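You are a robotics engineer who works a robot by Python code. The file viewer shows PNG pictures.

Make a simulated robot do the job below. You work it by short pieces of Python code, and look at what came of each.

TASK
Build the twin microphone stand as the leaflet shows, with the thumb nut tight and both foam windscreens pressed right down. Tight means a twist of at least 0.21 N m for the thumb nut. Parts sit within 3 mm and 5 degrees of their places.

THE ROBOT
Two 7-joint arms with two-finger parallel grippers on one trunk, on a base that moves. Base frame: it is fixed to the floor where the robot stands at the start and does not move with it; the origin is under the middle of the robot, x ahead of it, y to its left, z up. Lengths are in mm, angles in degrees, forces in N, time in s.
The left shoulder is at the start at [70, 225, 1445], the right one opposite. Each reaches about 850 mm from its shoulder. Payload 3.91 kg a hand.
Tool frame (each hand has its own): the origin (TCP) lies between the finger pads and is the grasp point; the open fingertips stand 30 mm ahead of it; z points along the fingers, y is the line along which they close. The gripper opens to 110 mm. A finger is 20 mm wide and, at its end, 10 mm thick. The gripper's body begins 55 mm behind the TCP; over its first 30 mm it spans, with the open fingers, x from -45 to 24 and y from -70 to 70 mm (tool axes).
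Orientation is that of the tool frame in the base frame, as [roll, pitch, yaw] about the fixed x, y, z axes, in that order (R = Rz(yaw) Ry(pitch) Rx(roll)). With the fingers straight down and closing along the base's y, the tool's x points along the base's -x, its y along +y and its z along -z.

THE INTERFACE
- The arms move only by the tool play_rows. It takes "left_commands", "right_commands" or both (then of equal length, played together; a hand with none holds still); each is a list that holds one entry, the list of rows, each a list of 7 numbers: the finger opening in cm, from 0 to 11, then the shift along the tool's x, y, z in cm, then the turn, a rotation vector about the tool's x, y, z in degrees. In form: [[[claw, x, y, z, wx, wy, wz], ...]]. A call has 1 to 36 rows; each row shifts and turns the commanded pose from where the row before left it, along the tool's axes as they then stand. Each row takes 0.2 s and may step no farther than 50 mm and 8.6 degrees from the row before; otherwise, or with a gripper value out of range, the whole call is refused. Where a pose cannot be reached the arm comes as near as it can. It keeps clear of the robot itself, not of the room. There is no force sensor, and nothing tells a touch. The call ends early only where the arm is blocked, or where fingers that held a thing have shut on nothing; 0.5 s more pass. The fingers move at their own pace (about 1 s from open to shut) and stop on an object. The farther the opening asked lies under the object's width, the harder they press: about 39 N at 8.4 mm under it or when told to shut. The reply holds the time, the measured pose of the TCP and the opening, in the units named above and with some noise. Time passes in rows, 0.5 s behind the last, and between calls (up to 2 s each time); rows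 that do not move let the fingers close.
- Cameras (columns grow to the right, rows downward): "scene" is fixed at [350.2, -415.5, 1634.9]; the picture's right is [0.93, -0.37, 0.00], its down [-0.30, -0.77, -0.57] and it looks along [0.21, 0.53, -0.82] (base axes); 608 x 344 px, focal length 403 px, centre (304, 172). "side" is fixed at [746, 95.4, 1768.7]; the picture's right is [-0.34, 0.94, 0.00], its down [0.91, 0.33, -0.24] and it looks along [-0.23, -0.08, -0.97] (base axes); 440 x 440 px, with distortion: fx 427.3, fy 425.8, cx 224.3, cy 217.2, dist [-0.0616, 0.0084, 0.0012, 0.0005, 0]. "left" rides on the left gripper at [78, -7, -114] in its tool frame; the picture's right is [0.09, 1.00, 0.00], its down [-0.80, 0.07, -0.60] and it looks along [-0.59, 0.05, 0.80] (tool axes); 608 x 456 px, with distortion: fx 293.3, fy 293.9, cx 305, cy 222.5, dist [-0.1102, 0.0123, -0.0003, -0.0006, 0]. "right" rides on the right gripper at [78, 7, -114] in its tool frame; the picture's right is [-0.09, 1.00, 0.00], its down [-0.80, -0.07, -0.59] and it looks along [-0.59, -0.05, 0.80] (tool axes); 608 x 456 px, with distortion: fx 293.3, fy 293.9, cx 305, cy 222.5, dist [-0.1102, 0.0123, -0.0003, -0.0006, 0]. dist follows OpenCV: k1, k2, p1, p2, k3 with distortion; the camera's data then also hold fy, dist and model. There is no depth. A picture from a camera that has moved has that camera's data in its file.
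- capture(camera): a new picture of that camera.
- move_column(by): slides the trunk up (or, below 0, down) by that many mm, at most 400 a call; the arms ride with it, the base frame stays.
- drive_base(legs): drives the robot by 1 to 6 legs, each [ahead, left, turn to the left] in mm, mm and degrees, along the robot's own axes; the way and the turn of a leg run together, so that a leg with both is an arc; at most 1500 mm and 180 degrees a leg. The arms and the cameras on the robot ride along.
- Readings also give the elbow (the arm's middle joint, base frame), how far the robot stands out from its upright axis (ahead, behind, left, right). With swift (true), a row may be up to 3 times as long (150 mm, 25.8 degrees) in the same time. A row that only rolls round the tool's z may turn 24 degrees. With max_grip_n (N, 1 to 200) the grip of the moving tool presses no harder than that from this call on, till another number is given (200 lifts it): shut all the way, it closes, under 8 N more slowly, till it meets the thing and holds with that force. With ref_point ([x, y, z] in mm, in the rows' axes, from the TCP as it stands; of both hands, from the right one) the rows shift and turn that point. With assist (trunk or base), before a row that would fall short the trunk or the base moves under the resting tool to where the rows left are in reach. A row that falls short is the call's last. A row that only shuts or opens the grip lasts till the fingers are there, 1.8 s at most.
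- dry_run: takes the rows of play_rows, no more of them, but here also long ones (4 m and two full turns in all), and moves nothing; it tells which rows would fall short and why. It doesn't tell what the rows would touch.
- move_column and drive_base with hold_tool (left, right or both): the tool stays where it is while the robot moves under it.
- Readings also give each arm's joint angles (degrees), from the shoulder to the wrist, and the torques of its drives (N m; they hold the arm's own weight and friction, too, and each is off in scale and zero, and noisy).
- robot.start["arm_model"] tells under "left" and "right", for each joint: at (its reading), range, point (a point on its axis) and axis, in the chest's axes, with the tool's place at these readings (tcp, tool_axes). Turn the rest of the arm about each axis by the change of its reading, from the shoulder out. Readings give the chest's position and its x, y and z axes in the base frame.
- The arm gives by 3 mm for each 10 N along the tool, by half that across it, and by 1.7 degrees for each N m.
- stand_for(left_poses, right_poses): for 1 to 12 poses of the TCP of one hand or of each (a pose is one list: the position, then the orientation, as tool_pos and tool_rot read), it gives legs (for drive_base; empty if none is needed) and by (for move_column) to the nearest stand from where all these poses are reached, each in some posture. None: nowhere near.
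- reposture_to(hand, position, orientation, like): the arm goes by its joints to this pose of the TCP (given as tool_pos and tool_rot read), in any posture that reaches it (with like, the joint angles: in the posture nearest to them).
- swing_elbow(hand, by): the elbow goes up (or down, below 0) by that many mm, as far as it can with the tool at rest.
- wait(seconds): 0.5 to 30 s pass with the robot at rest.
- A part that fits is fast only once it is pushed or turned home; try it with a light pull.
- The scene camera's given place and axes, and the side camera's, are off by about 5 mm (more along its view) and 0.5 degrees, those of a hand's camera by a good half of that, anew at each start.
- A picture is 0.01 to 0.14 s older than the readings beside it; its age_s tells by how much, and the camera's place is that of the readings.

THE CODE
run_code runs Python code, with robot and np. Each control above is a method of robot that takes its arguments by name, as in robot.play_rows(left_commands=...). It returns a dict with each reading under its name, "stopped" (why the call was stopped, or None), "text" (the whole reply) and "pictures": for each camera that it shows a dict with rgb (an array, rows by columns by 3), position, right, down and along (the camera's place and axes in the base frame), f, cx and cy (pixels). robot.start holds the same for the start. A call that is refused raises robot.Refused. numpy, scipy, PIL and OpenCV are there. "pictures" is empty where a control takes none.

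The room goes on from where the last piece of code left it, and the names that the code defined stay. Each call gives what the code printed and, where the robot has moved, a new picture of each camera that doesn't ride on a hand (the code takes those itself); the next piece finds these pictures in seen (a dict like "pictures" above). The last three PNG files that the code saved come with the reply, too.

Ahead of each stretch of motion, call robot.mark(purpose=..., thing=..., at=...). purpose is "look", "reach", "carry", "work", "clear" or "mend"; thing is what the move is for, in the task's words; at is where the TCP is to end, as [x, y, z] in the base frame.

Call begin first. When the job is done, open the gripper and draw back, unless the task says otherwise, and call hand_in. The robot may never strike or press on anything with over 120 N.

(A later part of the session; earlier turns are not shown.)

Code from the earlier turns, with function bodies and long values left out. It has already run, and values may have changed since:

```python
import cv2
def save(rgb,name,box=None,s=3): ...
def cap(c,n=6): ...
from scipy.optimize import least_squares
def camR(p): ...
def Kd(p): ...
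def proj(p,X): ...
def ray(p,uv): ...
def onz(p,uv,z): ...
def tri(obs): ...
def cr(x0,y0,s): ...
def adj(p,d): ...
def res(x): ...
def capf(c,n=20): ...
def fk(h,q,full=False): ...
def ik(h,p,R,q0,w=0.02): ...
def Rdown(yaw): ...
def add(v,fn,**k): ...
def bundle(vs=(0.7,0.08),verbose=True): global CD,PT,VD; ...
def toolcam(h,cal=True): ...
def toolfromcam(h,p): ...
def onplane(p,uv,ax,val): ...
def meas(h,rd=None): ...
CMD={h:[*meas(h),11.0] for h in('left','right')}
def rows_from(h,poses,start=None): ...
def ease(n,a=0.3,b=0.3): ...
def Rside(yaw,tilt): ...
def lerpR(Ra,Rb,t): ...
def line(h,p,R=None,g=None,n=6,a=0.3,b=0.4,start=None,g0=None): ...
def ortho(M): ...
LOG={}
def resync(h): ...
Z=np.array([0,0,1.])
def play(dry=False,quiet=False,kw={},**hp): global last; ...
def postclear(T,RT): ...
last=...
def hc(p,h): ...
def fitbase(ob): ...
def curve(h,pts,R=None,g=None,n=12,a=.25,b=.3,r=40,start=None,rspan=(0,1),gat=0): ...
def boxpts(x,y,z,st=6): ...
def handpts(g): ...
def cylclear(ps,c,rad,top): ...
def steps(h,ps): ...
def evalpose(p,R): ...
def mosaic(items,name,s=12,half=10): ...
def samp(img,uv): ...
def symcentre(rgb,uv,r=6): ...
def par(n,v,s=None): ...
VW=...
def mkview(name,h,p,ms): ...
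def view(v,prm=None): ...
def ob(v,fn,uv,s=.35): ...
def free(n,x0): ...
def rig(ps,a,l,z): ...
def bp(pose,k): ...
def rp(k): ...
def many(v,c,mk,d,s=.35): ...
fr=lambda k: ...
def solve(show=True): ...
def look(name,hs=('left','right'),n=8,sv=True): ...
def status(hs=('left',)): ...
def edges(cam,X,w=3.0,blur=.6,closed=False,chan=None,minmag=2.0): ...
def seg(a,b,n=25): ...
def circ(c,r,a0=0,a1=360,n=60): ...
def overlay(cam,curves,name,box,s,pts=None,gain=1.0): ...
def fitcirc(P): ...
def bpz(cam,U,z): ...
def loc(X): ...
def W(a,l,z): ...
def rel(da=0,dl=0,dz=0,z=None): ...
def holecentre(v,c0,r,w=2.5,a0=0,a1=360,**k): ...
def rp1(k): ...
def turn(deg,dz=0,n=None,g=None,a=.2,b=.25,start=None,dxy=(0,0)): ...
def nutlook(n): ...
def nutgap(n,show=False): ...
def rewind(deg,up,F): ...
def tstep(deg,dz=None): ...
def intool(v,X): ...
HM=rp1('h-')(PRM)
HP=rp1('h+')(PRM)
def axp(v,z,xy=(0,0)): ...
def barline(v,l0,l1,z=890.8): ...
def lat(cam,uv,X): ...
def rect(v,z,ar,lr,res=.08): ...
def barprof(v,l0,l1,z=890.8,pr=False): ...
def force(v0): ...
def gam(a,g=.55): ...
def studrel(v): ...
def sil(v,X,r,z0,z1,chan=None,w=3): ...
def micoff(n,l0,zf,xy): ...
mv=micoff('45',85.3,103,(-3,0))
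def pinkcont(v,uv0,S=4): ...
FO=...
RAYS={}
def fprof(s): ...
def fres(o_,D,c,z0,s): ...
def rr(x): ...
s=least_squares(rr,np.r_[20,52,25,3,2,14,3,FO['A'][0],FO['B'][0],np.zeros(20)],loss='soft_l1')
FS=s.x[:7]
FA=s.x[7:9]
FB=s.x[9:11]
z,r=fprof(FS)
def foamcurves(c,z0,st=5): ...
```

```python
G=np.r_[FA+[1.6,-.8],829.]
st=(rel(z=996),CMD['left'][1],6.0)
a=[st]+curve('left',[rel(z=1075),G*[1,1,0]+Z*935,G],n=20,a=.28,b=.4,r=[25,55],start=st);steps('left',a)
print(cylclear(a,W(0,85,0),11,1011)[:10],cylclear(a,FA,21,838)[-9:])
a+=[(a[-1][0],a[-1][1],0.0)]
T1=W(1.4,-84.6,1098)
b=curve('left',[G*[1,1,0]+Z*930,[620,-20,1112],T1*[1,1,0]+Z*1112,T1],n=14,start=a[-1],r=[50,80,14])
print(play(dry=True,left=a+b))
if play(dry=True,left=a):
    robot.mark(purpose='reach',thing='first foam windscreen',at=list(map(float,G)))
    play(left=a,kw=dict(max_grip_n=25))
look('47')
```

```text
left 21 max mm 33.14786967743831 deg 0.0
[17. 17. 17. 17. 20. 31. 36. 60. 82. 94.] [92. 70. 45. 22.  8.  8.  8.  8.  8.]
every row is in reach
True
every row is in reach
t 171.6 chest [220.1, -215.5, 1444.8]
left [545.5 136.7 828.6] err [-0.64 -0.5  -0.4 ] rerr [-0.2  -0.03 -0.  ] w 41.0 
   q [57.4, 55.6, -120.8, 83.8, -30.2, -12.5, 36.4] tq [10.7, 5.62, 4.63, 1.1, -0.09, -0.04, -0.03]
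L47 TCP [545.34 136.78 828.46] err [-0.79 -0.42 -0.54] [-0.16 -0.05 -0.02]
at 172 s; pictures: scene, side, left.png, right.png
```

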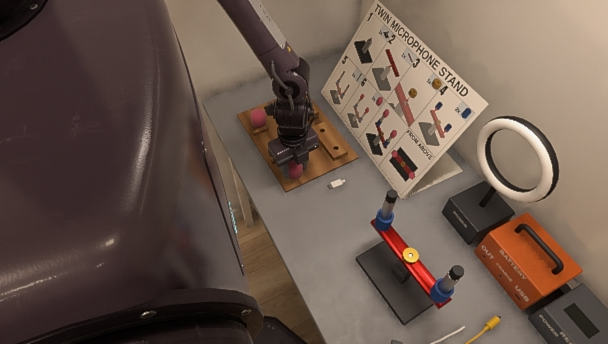

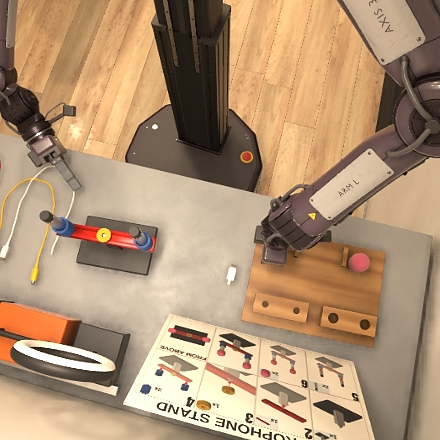

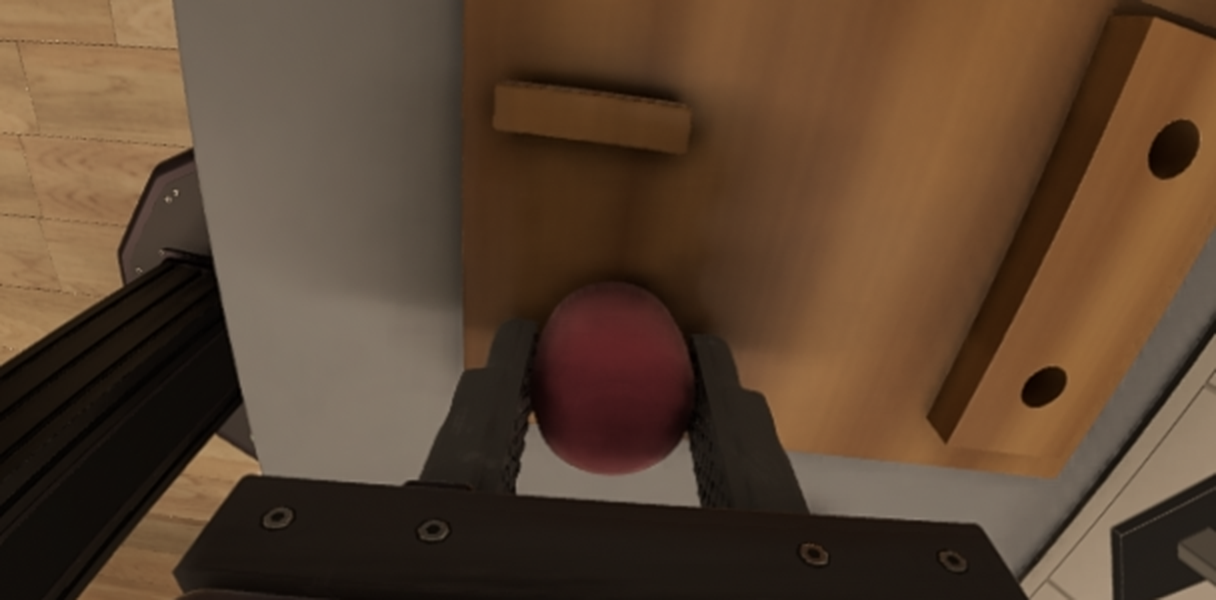

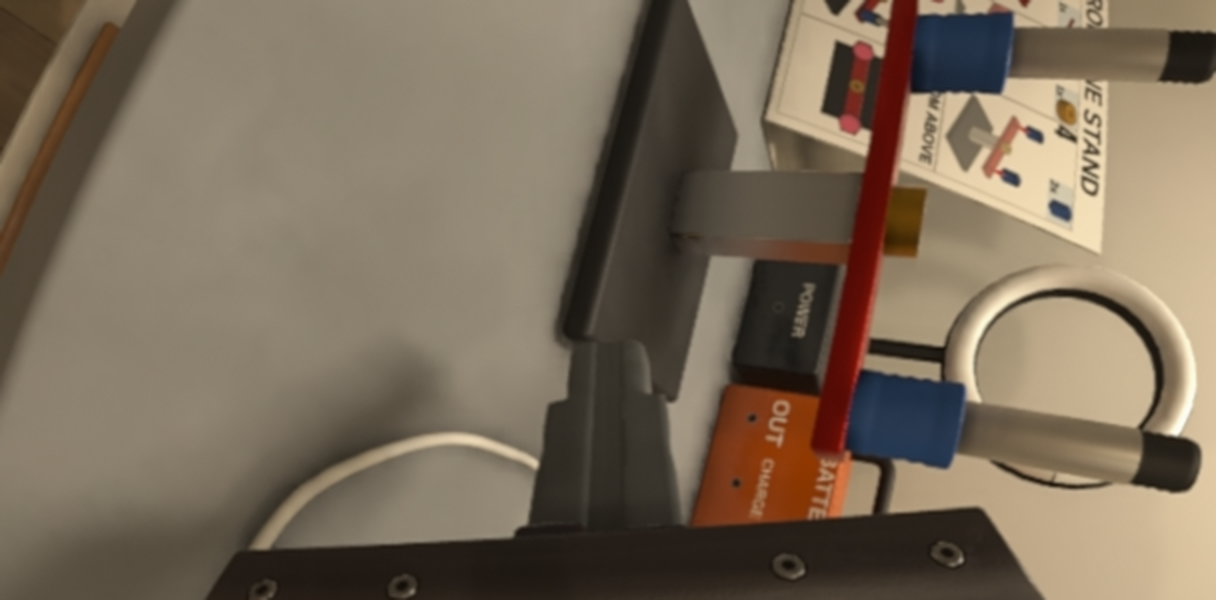

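```python
ZF=VW['L47'][1]['T'][2]-787.5
T1=W(1.4,-85.6,1098)
b=curve('left',[G*[1,1,0]+Z*930,[610,-10,1112],T1*[1,1,0]+Z*1112,T1],n=23,a=.25,b=.3,r=[60,90,14]);steps('left',b)
print(ZF,[(round(np.linalg.norm(p[:2]-HP[:2])),round(p[2]-ZF-1011)) for p,R,g in b[9:18]])
if play(dry=True,left=b):
    robot.mark(purpose='carry',thing='first foam windscreen, onto the right-hand microphone',at=list(map(float,T1)))
    play(left=b)
look('48',sv=False)
overlay(view('L48'),[circ(W(0,-85,1010.4),9.2),circ(W(0,-85,930.5),12.4,0,200)],'a.png',(255,70,365,250),6,gain=1.5)
```

```text
left 23 max mm 35.16759721198221 deg 0.0
40.9615673275207 [(158, 5), (131, 28), (100, 45), (67, 55), (33, 60), (9, 60), (40, 60), (74, 60), (105, 60)]
every row is in reach
t 177.1 chest [220.0, -219.7, 1444.1]
left [ 672.5 -284.7 1099.4] err [-2.94 -0.4   1.4 ] rerr [-0.08 -0.12 -0.1 ] w 41.0 
   q [93.9, -2.6, -110.6, 78.2, -70.2, 7.6, 91.3] tq [17.11, 2.08, 7.92, -1.14, -0.02, -0.1, -0.07]
L48 TCP [ 672.6  -284.65 1099.39] err [-2.84 -0.35  1.39] [ 0.01 -0.16 -0.04]
at 177 s; pictures: scene, side, a.png
```

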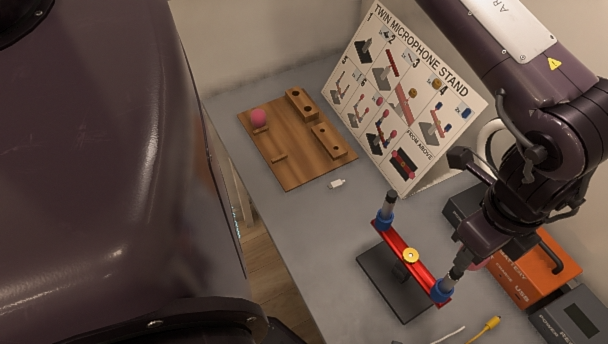

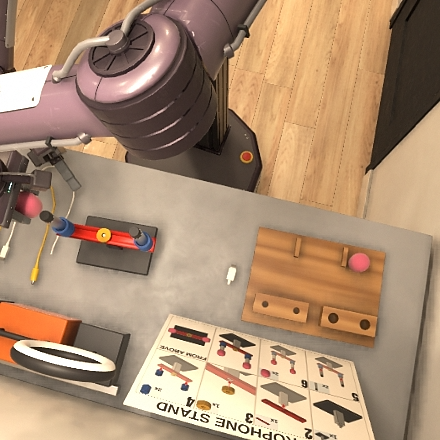

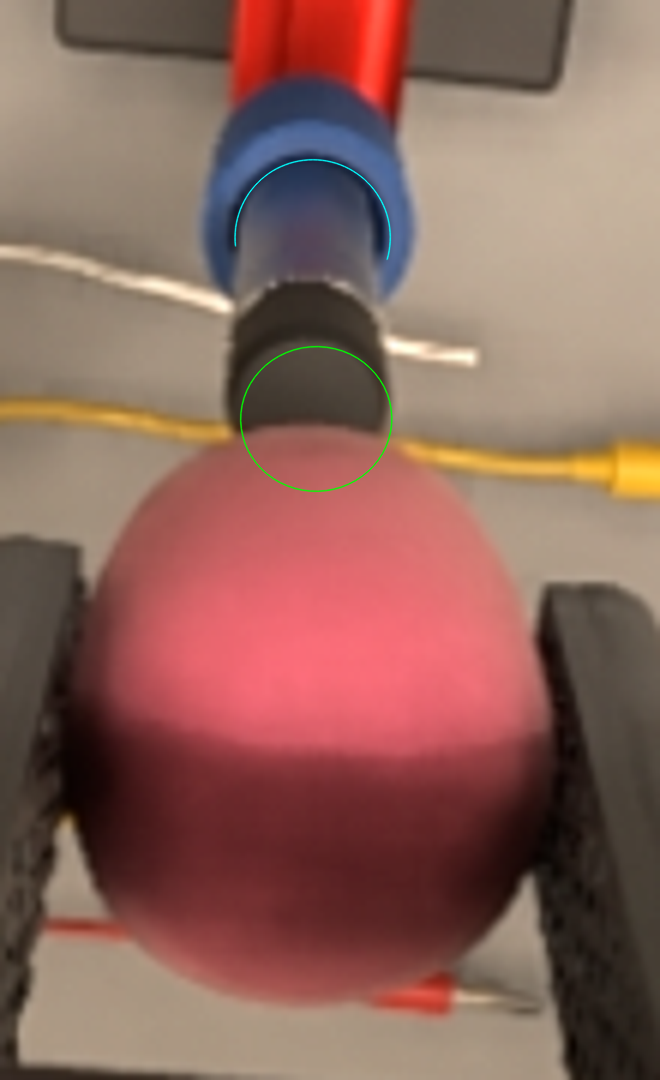

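```python
def refine(v,ct):
    c=view(v);X=np.array([c['position']+ray(c,u)*150 for u in ct]);E=edges(c,X,w=2.2);return c['position'],np.array([ray(c,u) for u in E]),E
for kv in list(RAYS): RAYS[kv]=refine(kv[1],RAYS[kv][2])
import warnings;warnings.simplefilter('ignore')
s=least_squares(rr,s.x,loss='soft_l1');FS=s.x[:7];FA=s.x[7:9];FB=s.x[9:11];print(s.x[:11],s.cost)
def foaminhand(v,zf):
    c=view(v);ct=pinkcont(v,proj(c,axp(v,15))[0]);o_,D,E=refine(v,ct);A=axp(v,zf)
    s1=least_squares(lambda x:fres(o_,D,x,A[2],FS),A[:2],loss='soft_l1',f_scale=.3)
    s2=least_squares(lambda x:fres(o_,D,x[:2],x[2],FS),A,loss='soft_l1',f_scale=.3)
    print(v,'foam',intool(v,[*s1.x,A[2]]),'free z',intool(v,s2.x),np.median(abs(s1.fun)));return np.r_[s1.x,A[2]],E
Fp,E=foaminhand('L48',ZF);foaminhand('L47',ZF)
def mictop(v,l0):
    f=holecentre(v,W(-.5,l0+.5,1010.4),9.1,a0=20,a1=180,w=1.8)[1];g_=holecentre(v,W(-.5,l0+.5,991.5),10.3,a0=30,a1=170,w=2)[1]
    print('mic top',loc(np.r_[f[:2],0])[:2]+[0,f[2]-9.1],f[2:],'collar',loc(np.r_[g_[:2],0])[:2]+[0,g_[2]-10.3],g_[2:]);return loc(np.r_[f[:2],0])[:2]+[0,f[2]-9.1]
mt=mictop('L48',-85);print('foam',loc(Fp),'move',mt-loc(Fp)[:2])
overlay(view('L48'),[circ(W(*mt,1010.4),9.1)]+foamcurves(Fp,Fp[2],6),'a.png',(255,100,365,250),6,E,gain=1.5)
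# leaflet, finished view, rectified
c=view('L2');LA=np.array([767.85,-26.39,781.65]);LB=np.array([728.61,392.01,780.22]);LC=np.array([920.25,-12.44,1039.66])
ex=(LA-LB)/np.linalg.norm(LA-LB);ey=LC-LA;ey-=ex*(ey@ex);ey/=np.linalg.norm(ey)
U,V_=np.meshgrid(np.arange(205,320,.1),np.arange(135,5,-.1));uv=proj(view('L1'),LB+U.reshape(-1,1)*ex+V_.reshape(-1,1)*ey).reshape(*U.shape,2).astype(np.float32)-.5
save(np.clip(cv2.remap(VW['L1'][1]['rgb'],uv[...,0],uv[...,1],cv2.INTER_CUBIC)*1.6,0,255),'b.png',None,1)
```

```text
[ 20.92  43.87  30.79   0.87  11.41  17.47   6.05 544.69 137.35 515.   335.81] 141.10351288648815
L48 foam [ 0.08 -0.02 40.96] free z [ 0.51 -0.   40.09] 0.20748723350426346
L47 foam [ 0.19  0.07 40.96] free z [ 0.49  0.04 40.32] 0.15569177162690728
mic top [ -1.08 -84.25] [10.51  0.11] collar [ -1.2  -84.08] [9.92 0.1 ]
foam [  -1.36  -85.38 1058.43] move [0.28 1.13]
at 177 s; pictures: a.png, b.png
```

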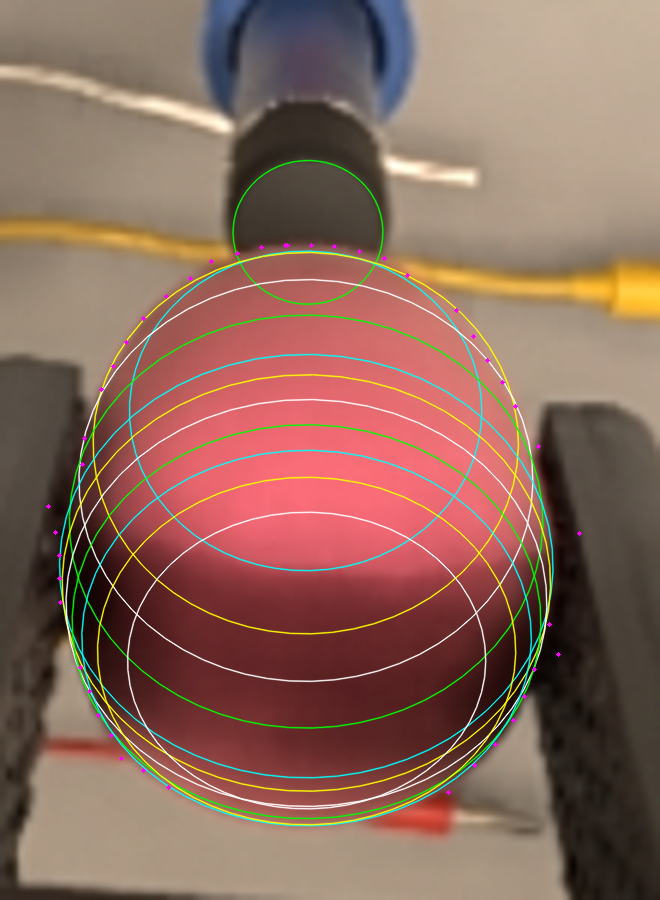

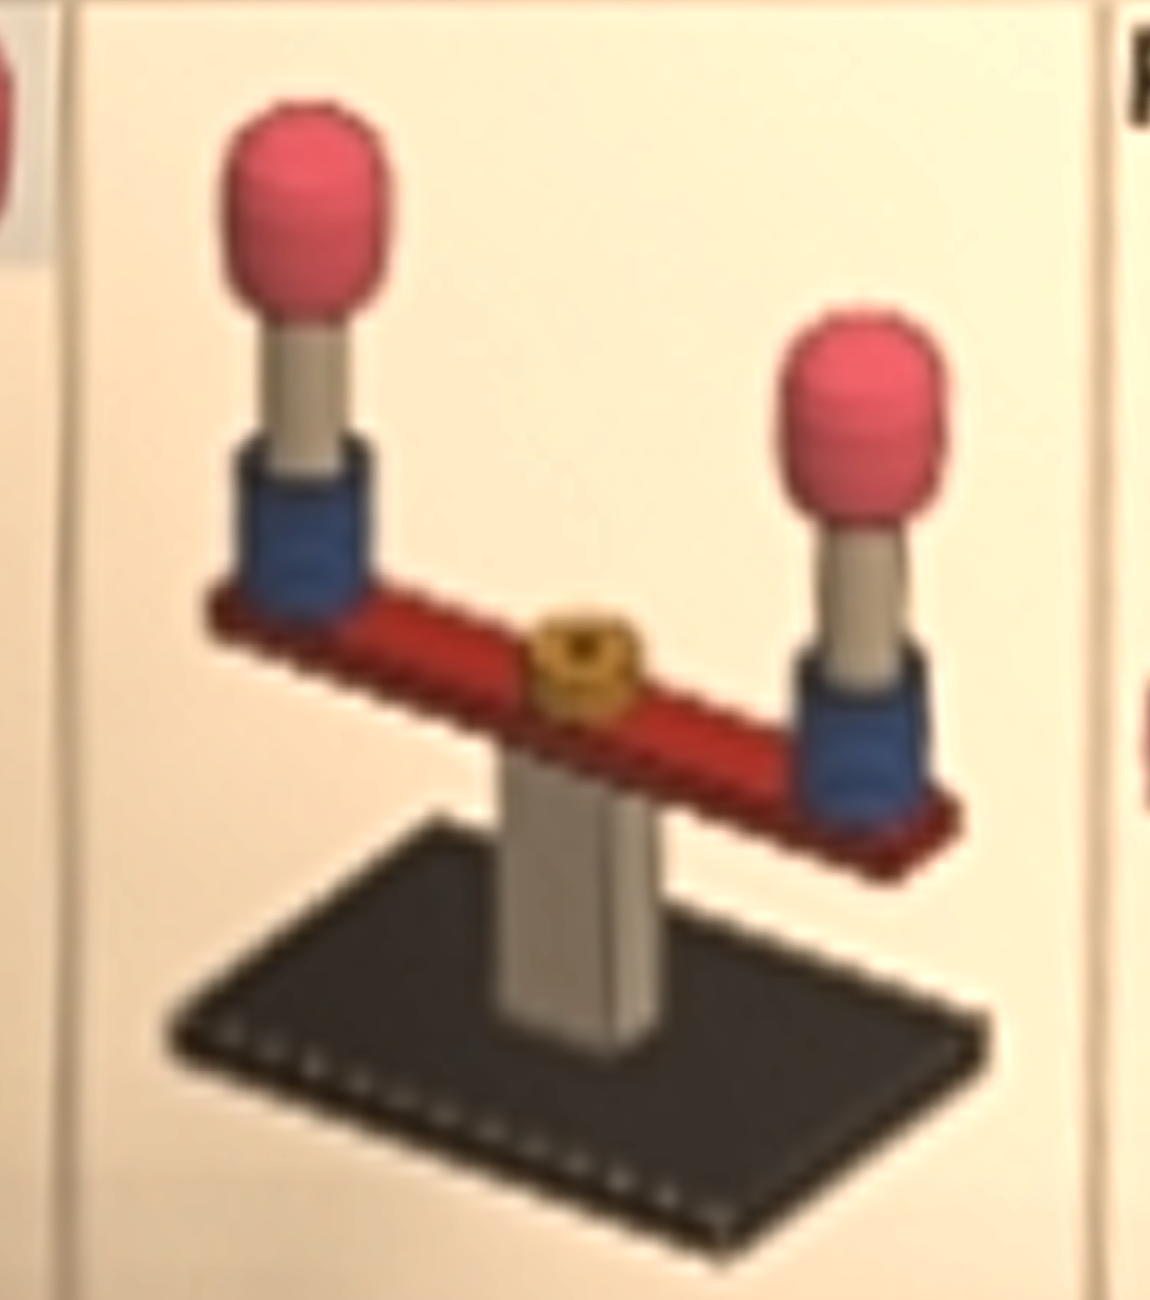

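```python
tq0=np.array(last['left_joint torques'])
a=curve('left',[rel(.3,.85,-20),rel(.3,.85,z=1042)],n=9,a=.2,b=.75,r=5)
play(left=a);print(force(tq0))
look('49',sv=False)
save(LOG['R49']['rgb'],'b.png',(395,170,608,260),6)
save(LOG['L49']['rgb'],'a.png',(255,70,365,250),4)
```

```text
t 179.2 chest [220.0, -219.6, 1444.6]
left [ 673.6 -284.2 1042.7] err [-1.99 -0.79  0.7 ] rerr [-0.1  -0.02  0.  ] w 41.0 
   q [88.3, -4.9, -115.7, 73.0, -64.8, 5.4, 89.3] tq [17.02, 1.18, 7.42, -0.57, -0.1, -0.16, -0.03]
[-1.1 -0.   0. ]
L49 TCP [ 673.51 -284.14 1042.62] err [-2.07 -0.73  0.62] [-0.04 -0.03 -0.01]
at 179 s; pictures: scene, side, b.png, a.png
```

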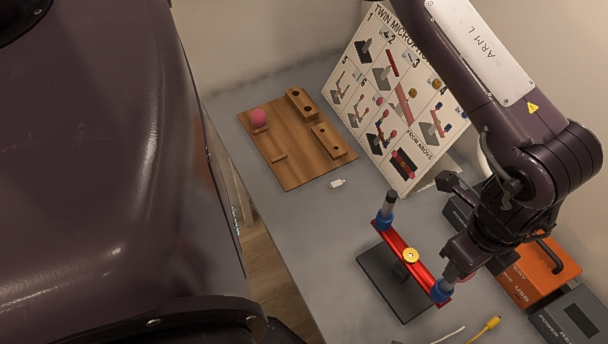

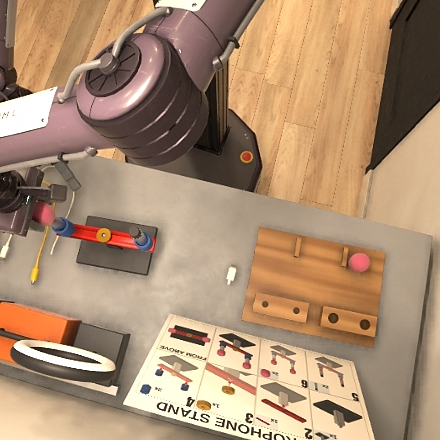

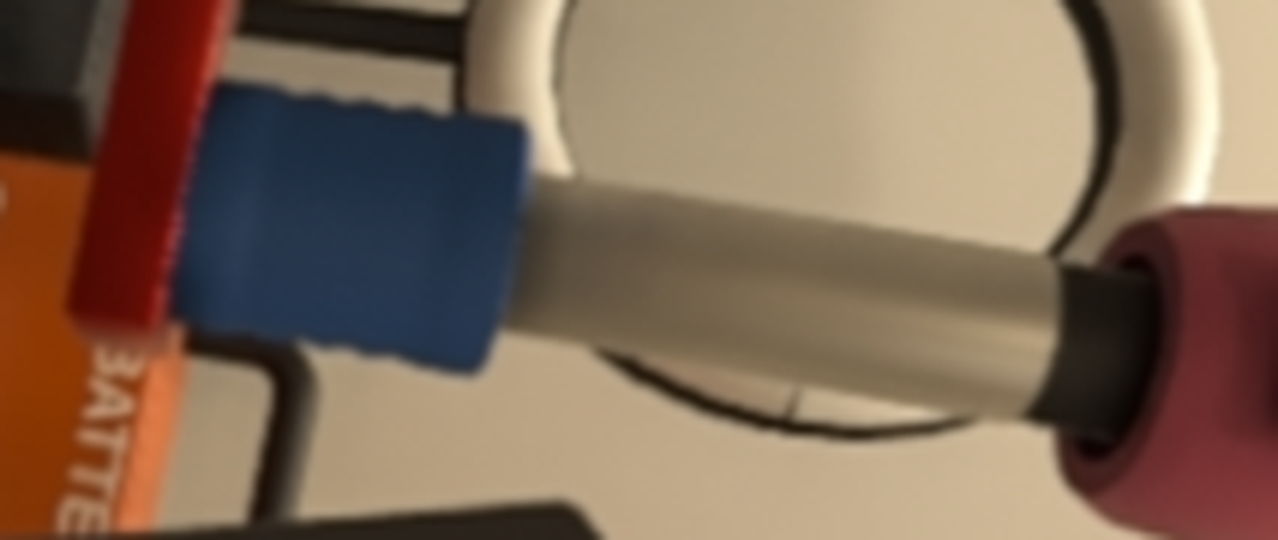

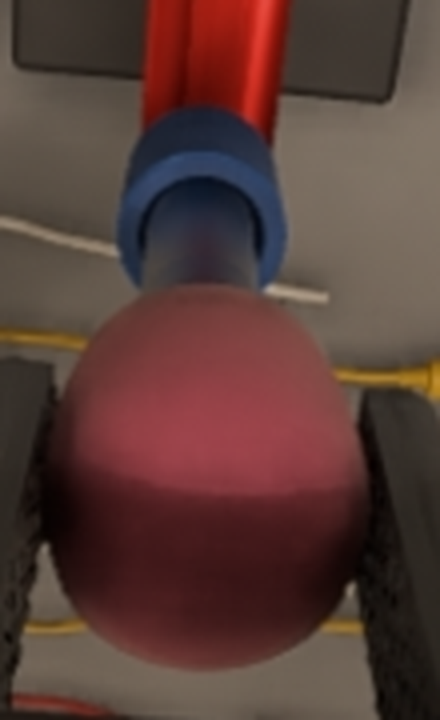

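```python
tq0=np.array(last['left_joint torques'])
robot.mark(purpose='work',thing='first foam windscreen, press it right down',at=[*map(float,HM[:2]),1018.])
a=curve('left',[rel(0,.6,-5),rel(0,.6,z=1012)],n=9,a=.25,b=.4,r=2)
play(left=a,kw=dict(max_grip_n=200));print(force(tq0))
look('50',sv=False)
foaminhand('L50',ZF)
overlay(view('R50'),[circ(W(0,-85,931.5),17),circ(W(0,-85,978.8),12.5)],'b.png',(395,170,608,260),6)
save(LOG['L50']['rgb'],'a.png',(255,70,365,250),4)
```

```text
t 181.1 chest [217.2, -219.4, 1445.5]
left [ 674.4 -284.7 1021.9] err [-1.09 -1.88  9.9 ] rerr [ 0.15 -0.28 -0.1 ] w 40.7 
   q [85.6, -6.3, -117.3, 69.3, -63.3, 4.6, 87.6] tq [8.53, 0.18, 1.8, -0.49, 0.36, -0.15, -0.11]
[  1.8  -2.8 -24.6]
L50 TCP [ 674.27 -284.34 1021.8 ] err [-1.22 -1.52  9.8 ] [ 0.15 -0.33 -0.08]
L50 foam [ 0.07 -0.15 40.96] free z [ 0.52 -0.19 40.02] 0.21316020602642993
at 181 s; pictures: scene, side, b.png, a.png
```

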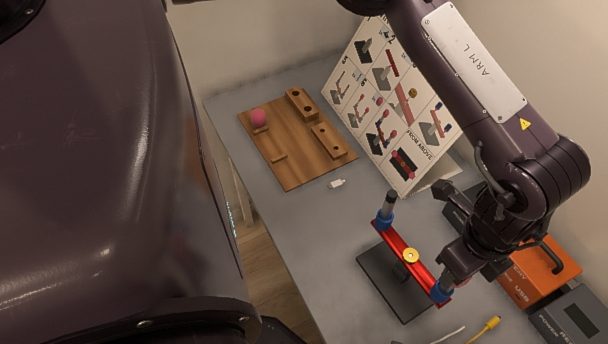

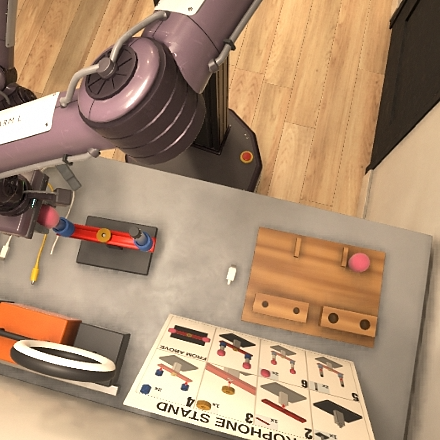

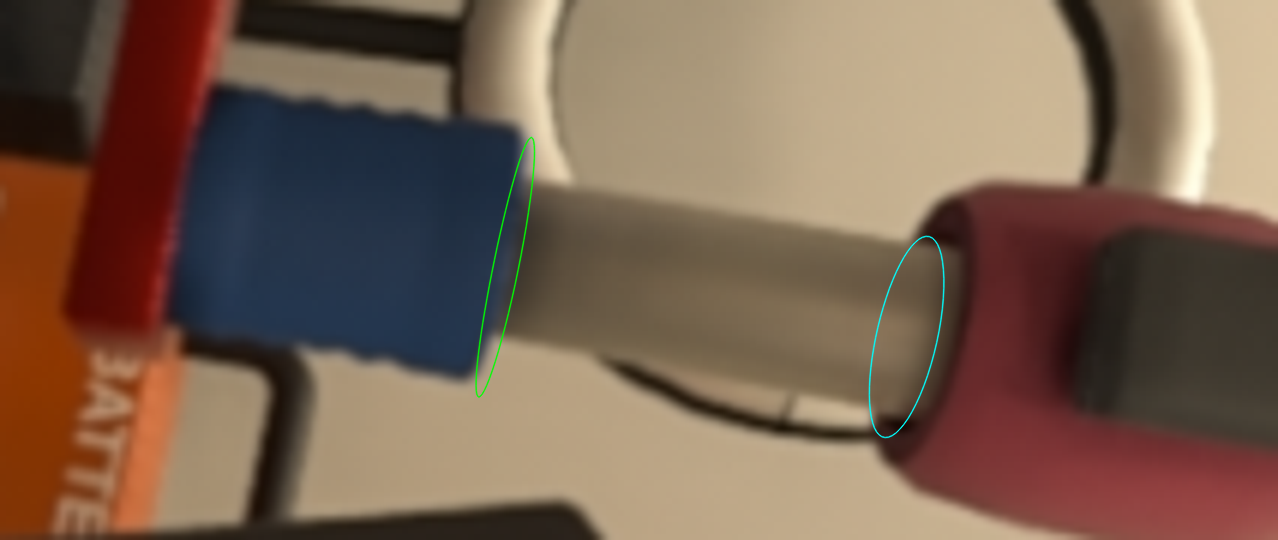

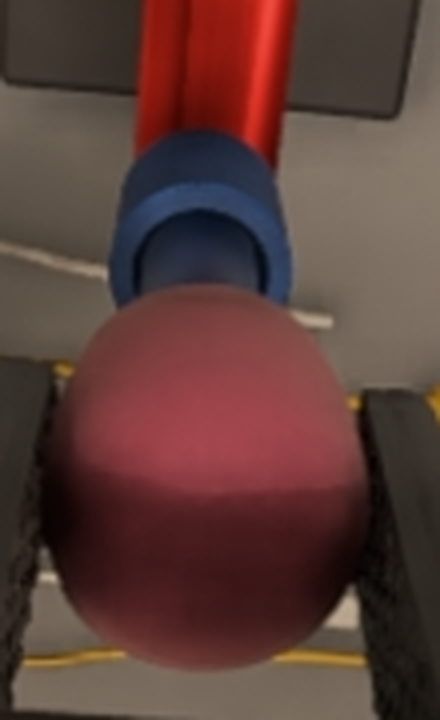

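```python
play(left=line('left',rel(0,0,z=1005.5),n=4));print(force(tq0))
look('51',sv=False)
foaminhand('L51',ZF)
save(np.vstack([LOG[k]['rgb'][170:260,395:608] for k in('R50','R51')]),'b.png',None,6)
def leaf(v,u0,u1,v0,v1,res=.06):
    U,V_=np.meshgrid(np.arange(u0,u1,res),np.arange(v1,v0,-res));uv=proj(view(v),LB+U.reshape(-1,1)*ex+V_.reshape(-1,1)*ey).reshape(*U.shape,2).astype(np.float32)-.5
    return np.clip(cv2.remap(VW[v][1]['rgb'],uv[...,0],uv[...,1],cv2.INTER_CUBIC)*1.5,0,255)
save(np.hstack([leaf(v,220,255,62,130,.07) for v in('L1','L2','L25')]),'a.png',None,1)
```

```text
t 182.1 chest [215.4, -219.5, 1444.2]
left [ 673.9 -286.2 1021.6] err [-1.59 -3.38 16.1 ] rerr [-0.26 -0.25 -0.1 ] w 40.7 
   q [85.3, -6.4, -117.2, 68.6, -63.0, 4.8, 87.2] tq [4.58, 0.85, -1.41, -0.41, 0.38, -0.45, -0.08]
[  3.   -2.5 -36.2]
L51 TCP [ 673.95 -285.93 1021.36] err [-1.54 -3.11 15.86] [-0.24 -0.26 -0.11]
L51 foam [ 0.1  -0.08 40.96] free z [ 0.84 -0.1  39.19] 0.27411663714389434
at 182 s; pictures: scene, side, b.png, a.png
```

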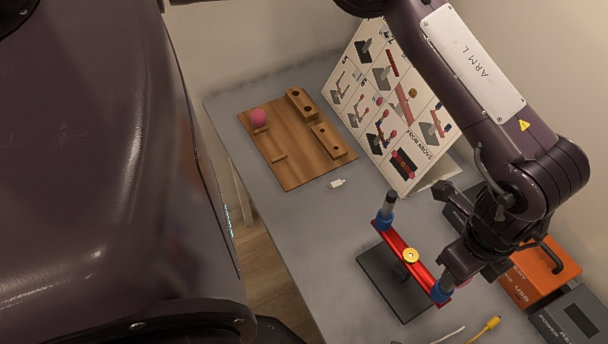

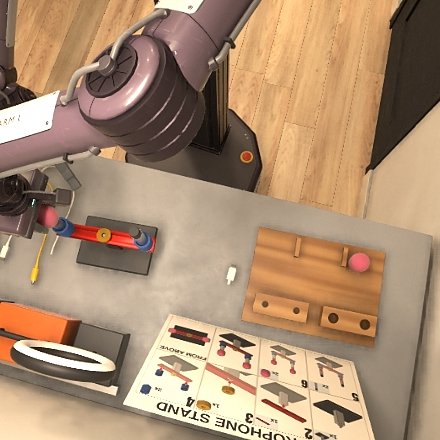

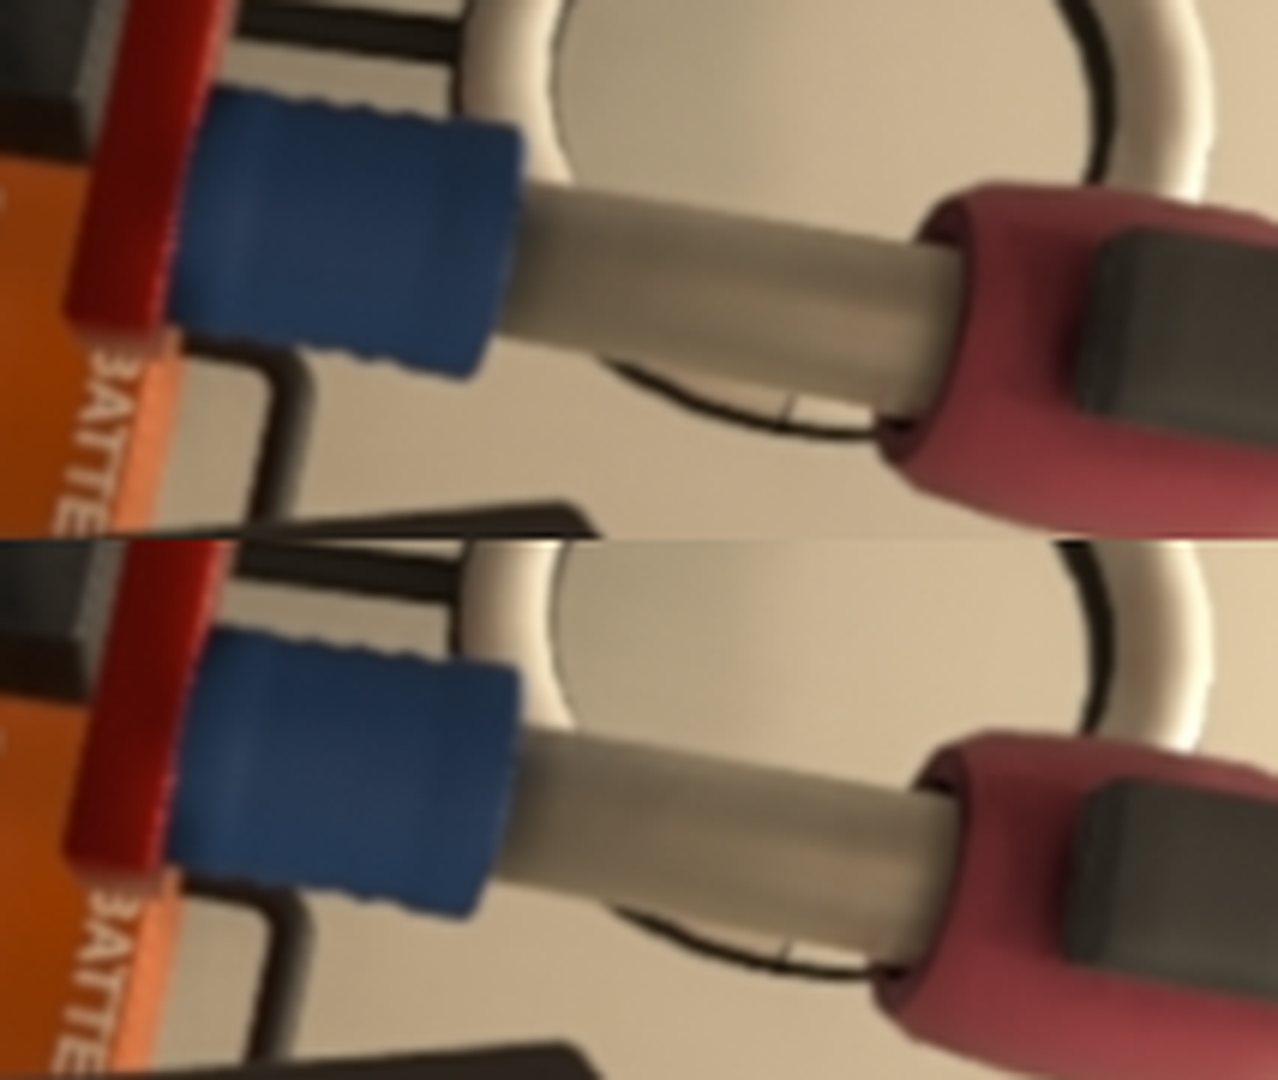

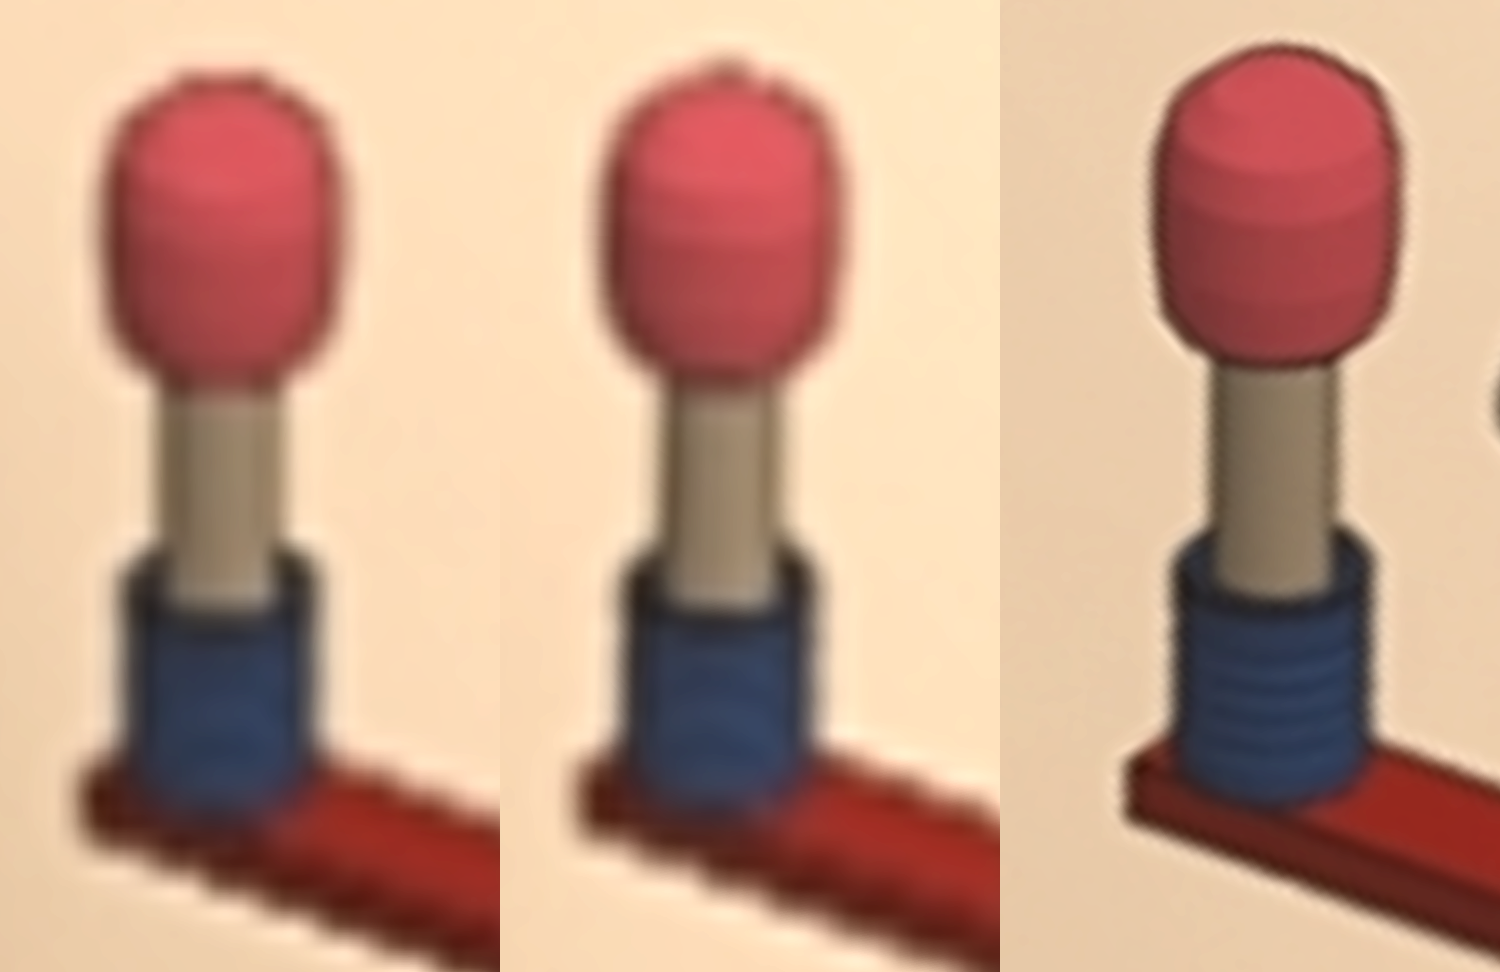

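```python
play(left=line('left',rel(0,0,z=1023),n=5,a=.2,b=.6));print(force(tq0))
look('52',sv=False)
save(np.vstack([LOG[k]['rgb'][170:260,395:608] for k in('R51','R52')]),'b.png',None,6)
save(np.hstack([gam(LOG[k]['rgb'][85:165,270:340]) for k in('L51','L52')]),'a.png',None,10)
```

```text
t 183.6 chest [221.4, -220.8, 1444.7]
left [ 674.1 -282.7 1023.4] err [-1.39  0.12  0.4 ] rerr [-0.38 -0.17  0.1 ] w 40.5 
   q [85.8, -5.1, -116.5, 71.2, -63.3, 3.8, 88.1] tq [17.19, 0.45, 6.74, -0.89, -0.76, 0.07, -0.09]
[-0.6  0.7  0.4]
L52 TCP [ 673.97 -282.85 1023.22] err [-1.52 -0.03  0.22] [-0.34 -0.19  0.07]
at 184 s; pictures: scene, side, b.png, a.png
```

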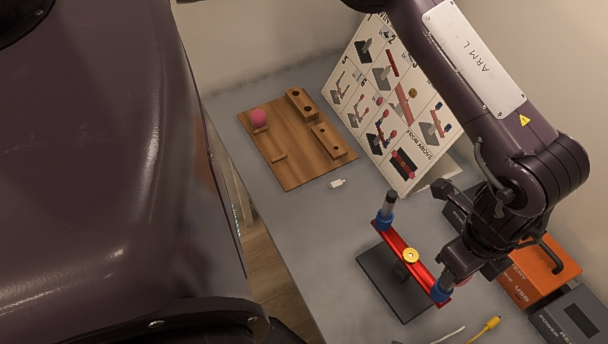

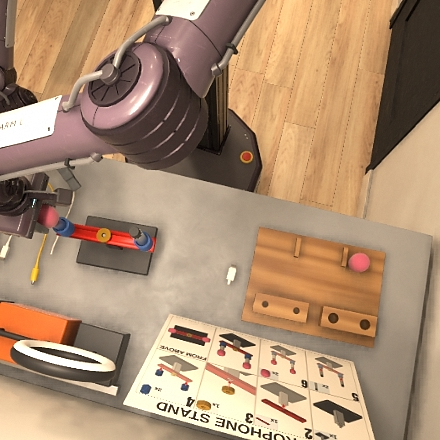

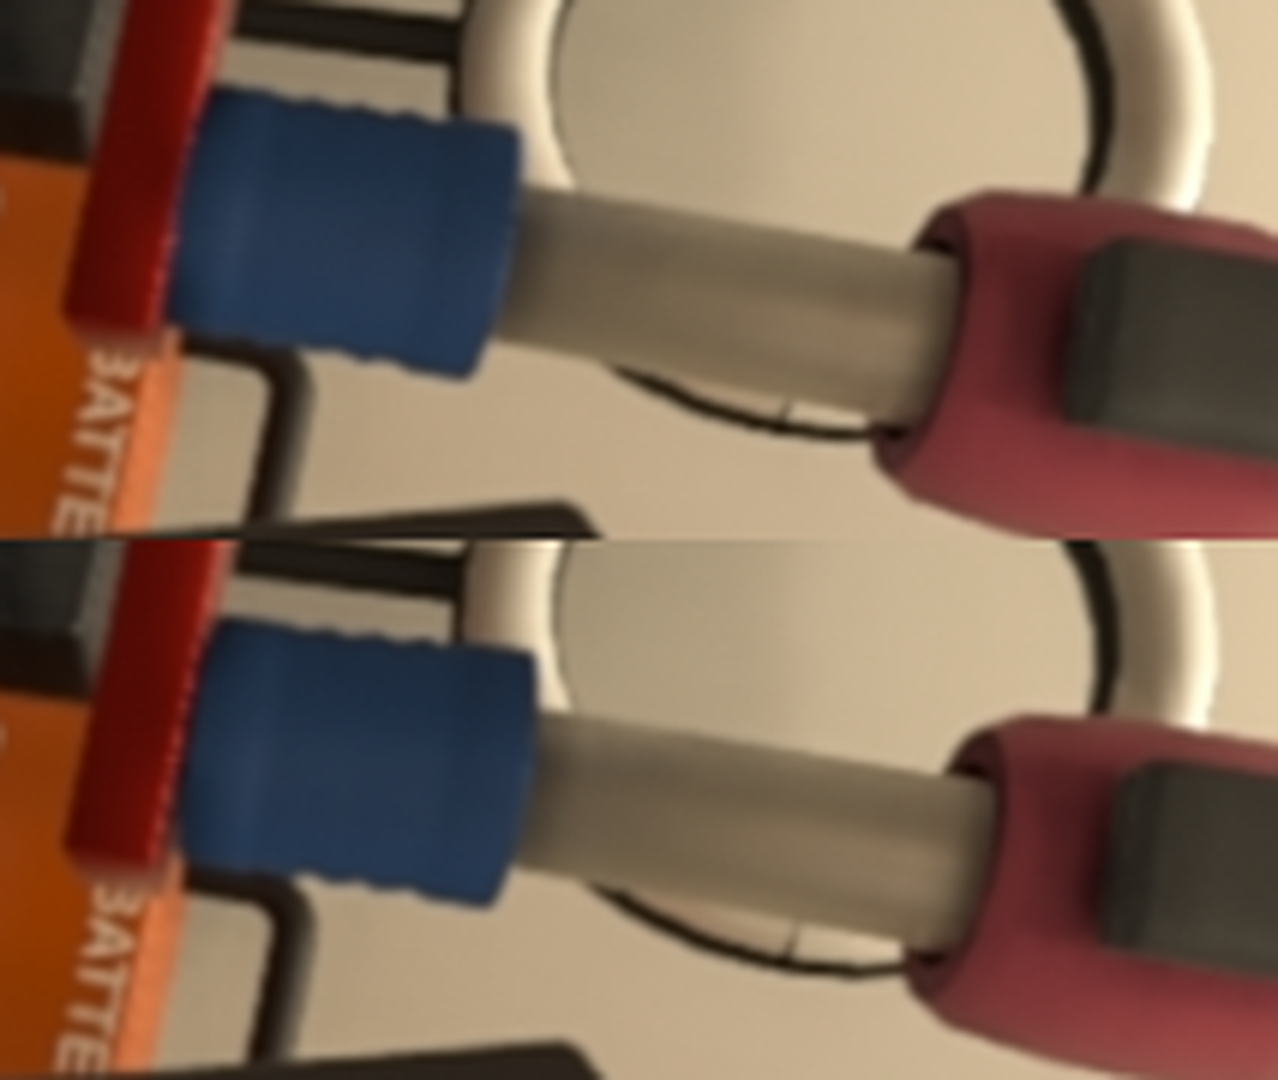

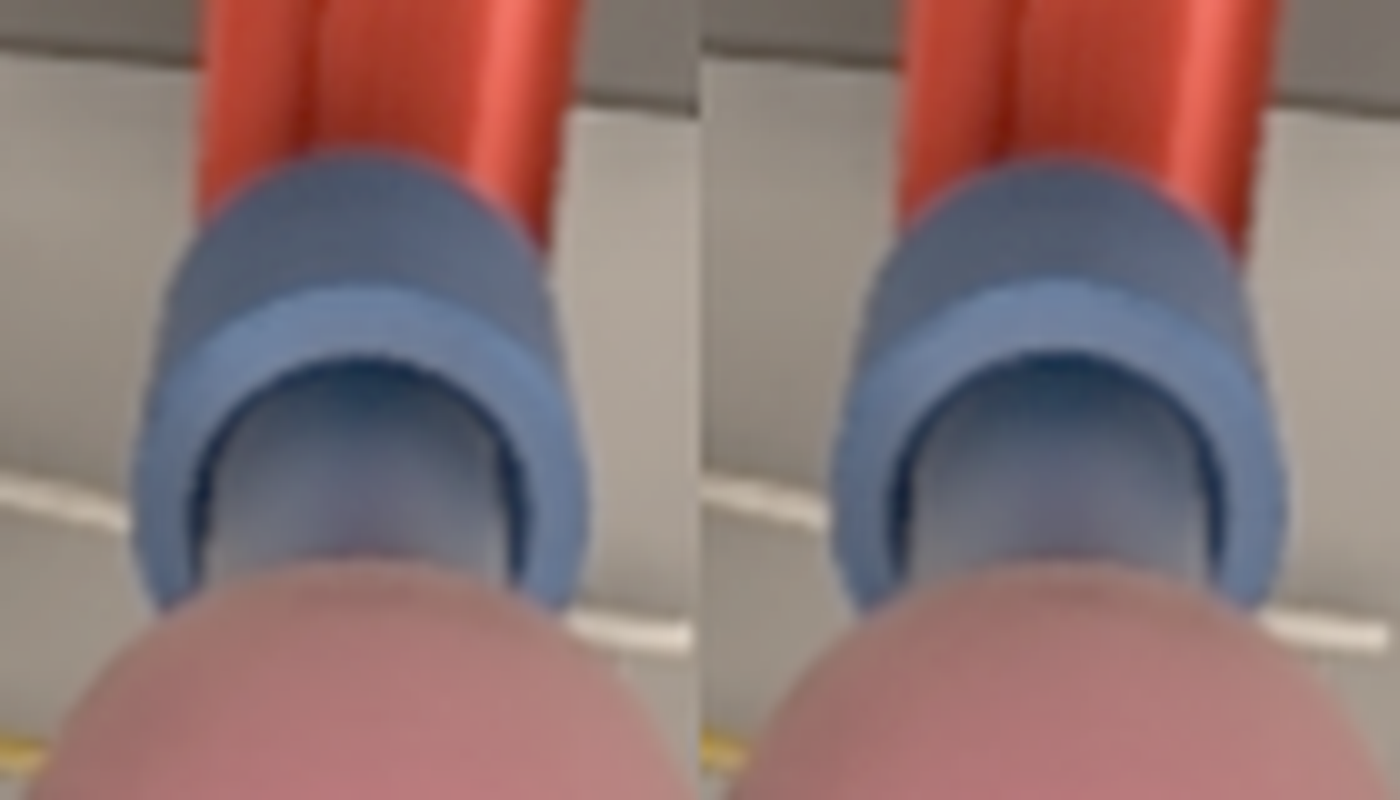

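```python
play(left=line('left',rel(0,-.3,z=1012.5),n=4));print(force(tq0))
look('53',sv=False)
G=np.r_[FB+[1.2,-1.5],829.]
st=(rel(z=1018.5),CMD['left'][1],6.2)
a=[st]+curve('left',[rel(z=1115),W(-25,100,1115),G*[1,1,0]+Z*940,G],n=27,a=.25,b=.33,r=[28,70,55],start=st);steps('left',a)
print(cylclear(a,HM,21,1032)[:10],cylclear(a,W(0,85,0),11,1011)[:16],cylclear(a,FB,21,838)[-9:])
a+=[(a[-1][0],a[-1][1],0.0)]
if play(dry=True,left=a):
    robot.mark(purpose='reach',thing='second foam windscreen',at=list(map(float,G)))
    play(left=a,kw=dict(max_grip_n=25))
look('54')
ZF2=VW['L54'][1]['T'][2]-787.5;foaminhand('L54',ZF2)
save(np.vstack([LOG[k]['rgb'][170:260,395:608] for k in('R53','R54')]),'b.png',None,6)
```

```text
t 184.5 chest [218.3, -219.0, 1444.6]
left [ 674.  -284.  1021.9] err [-1.54 -0.88  9.4 ] rerr [-0.16 -0.23 -0.1 ] w 40.5 
   q [85.2, -6.1, -116.8, 69.3, -63.4, 4.2, 87.4] tq [9.72, 1.62, 2.24, -0.69, 0.01, -0.2, -0.12]
[  1.7  -0.6 -21. ]
L53 TCP [ 673.88 -284.02 1021.55] err [-1.66 -0.9   9.05] [-0.11 -0.26 -0.03]
left 28 max mm 42.20807819526965 deg 0.0
[  8.   8.   8.   8.  22.  49.  58.  80. 113. 149.] [119. 125. 136. 152. 157. 158. 128.  97.  77.  70.  65.  78. 107. 142. 169. 198.] [108.  85.  60.  34.  13.   9.   9.   9.   9.]
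every row is in reach
t 192.9 chest [220.4, -216.6, 1444.6]
left [515.7 334.6 828.7] err [-0.5   0.29 -0.3 ] rerr [ 0.02 -0.1   0.  ] w 40.6 
   q [54.0, 64.5, -125.1, 62.7, -21.2, 10.8, 21.0] tq [8.7, 9.98, 2.65, -1.78, -0.1, -0.19, -0.11]
L54 TCP [515.61 334.68 828.71] err [-0.59  0.36 -0.29] [-0.06 -0.02  0.01]
L54 foam [-0.67  0.06 41.21] free z [-0.35  0.01 40.52] 0.14408889039477302
at 193 s; pictures: scene, side, left.png, right.png, b.png
```

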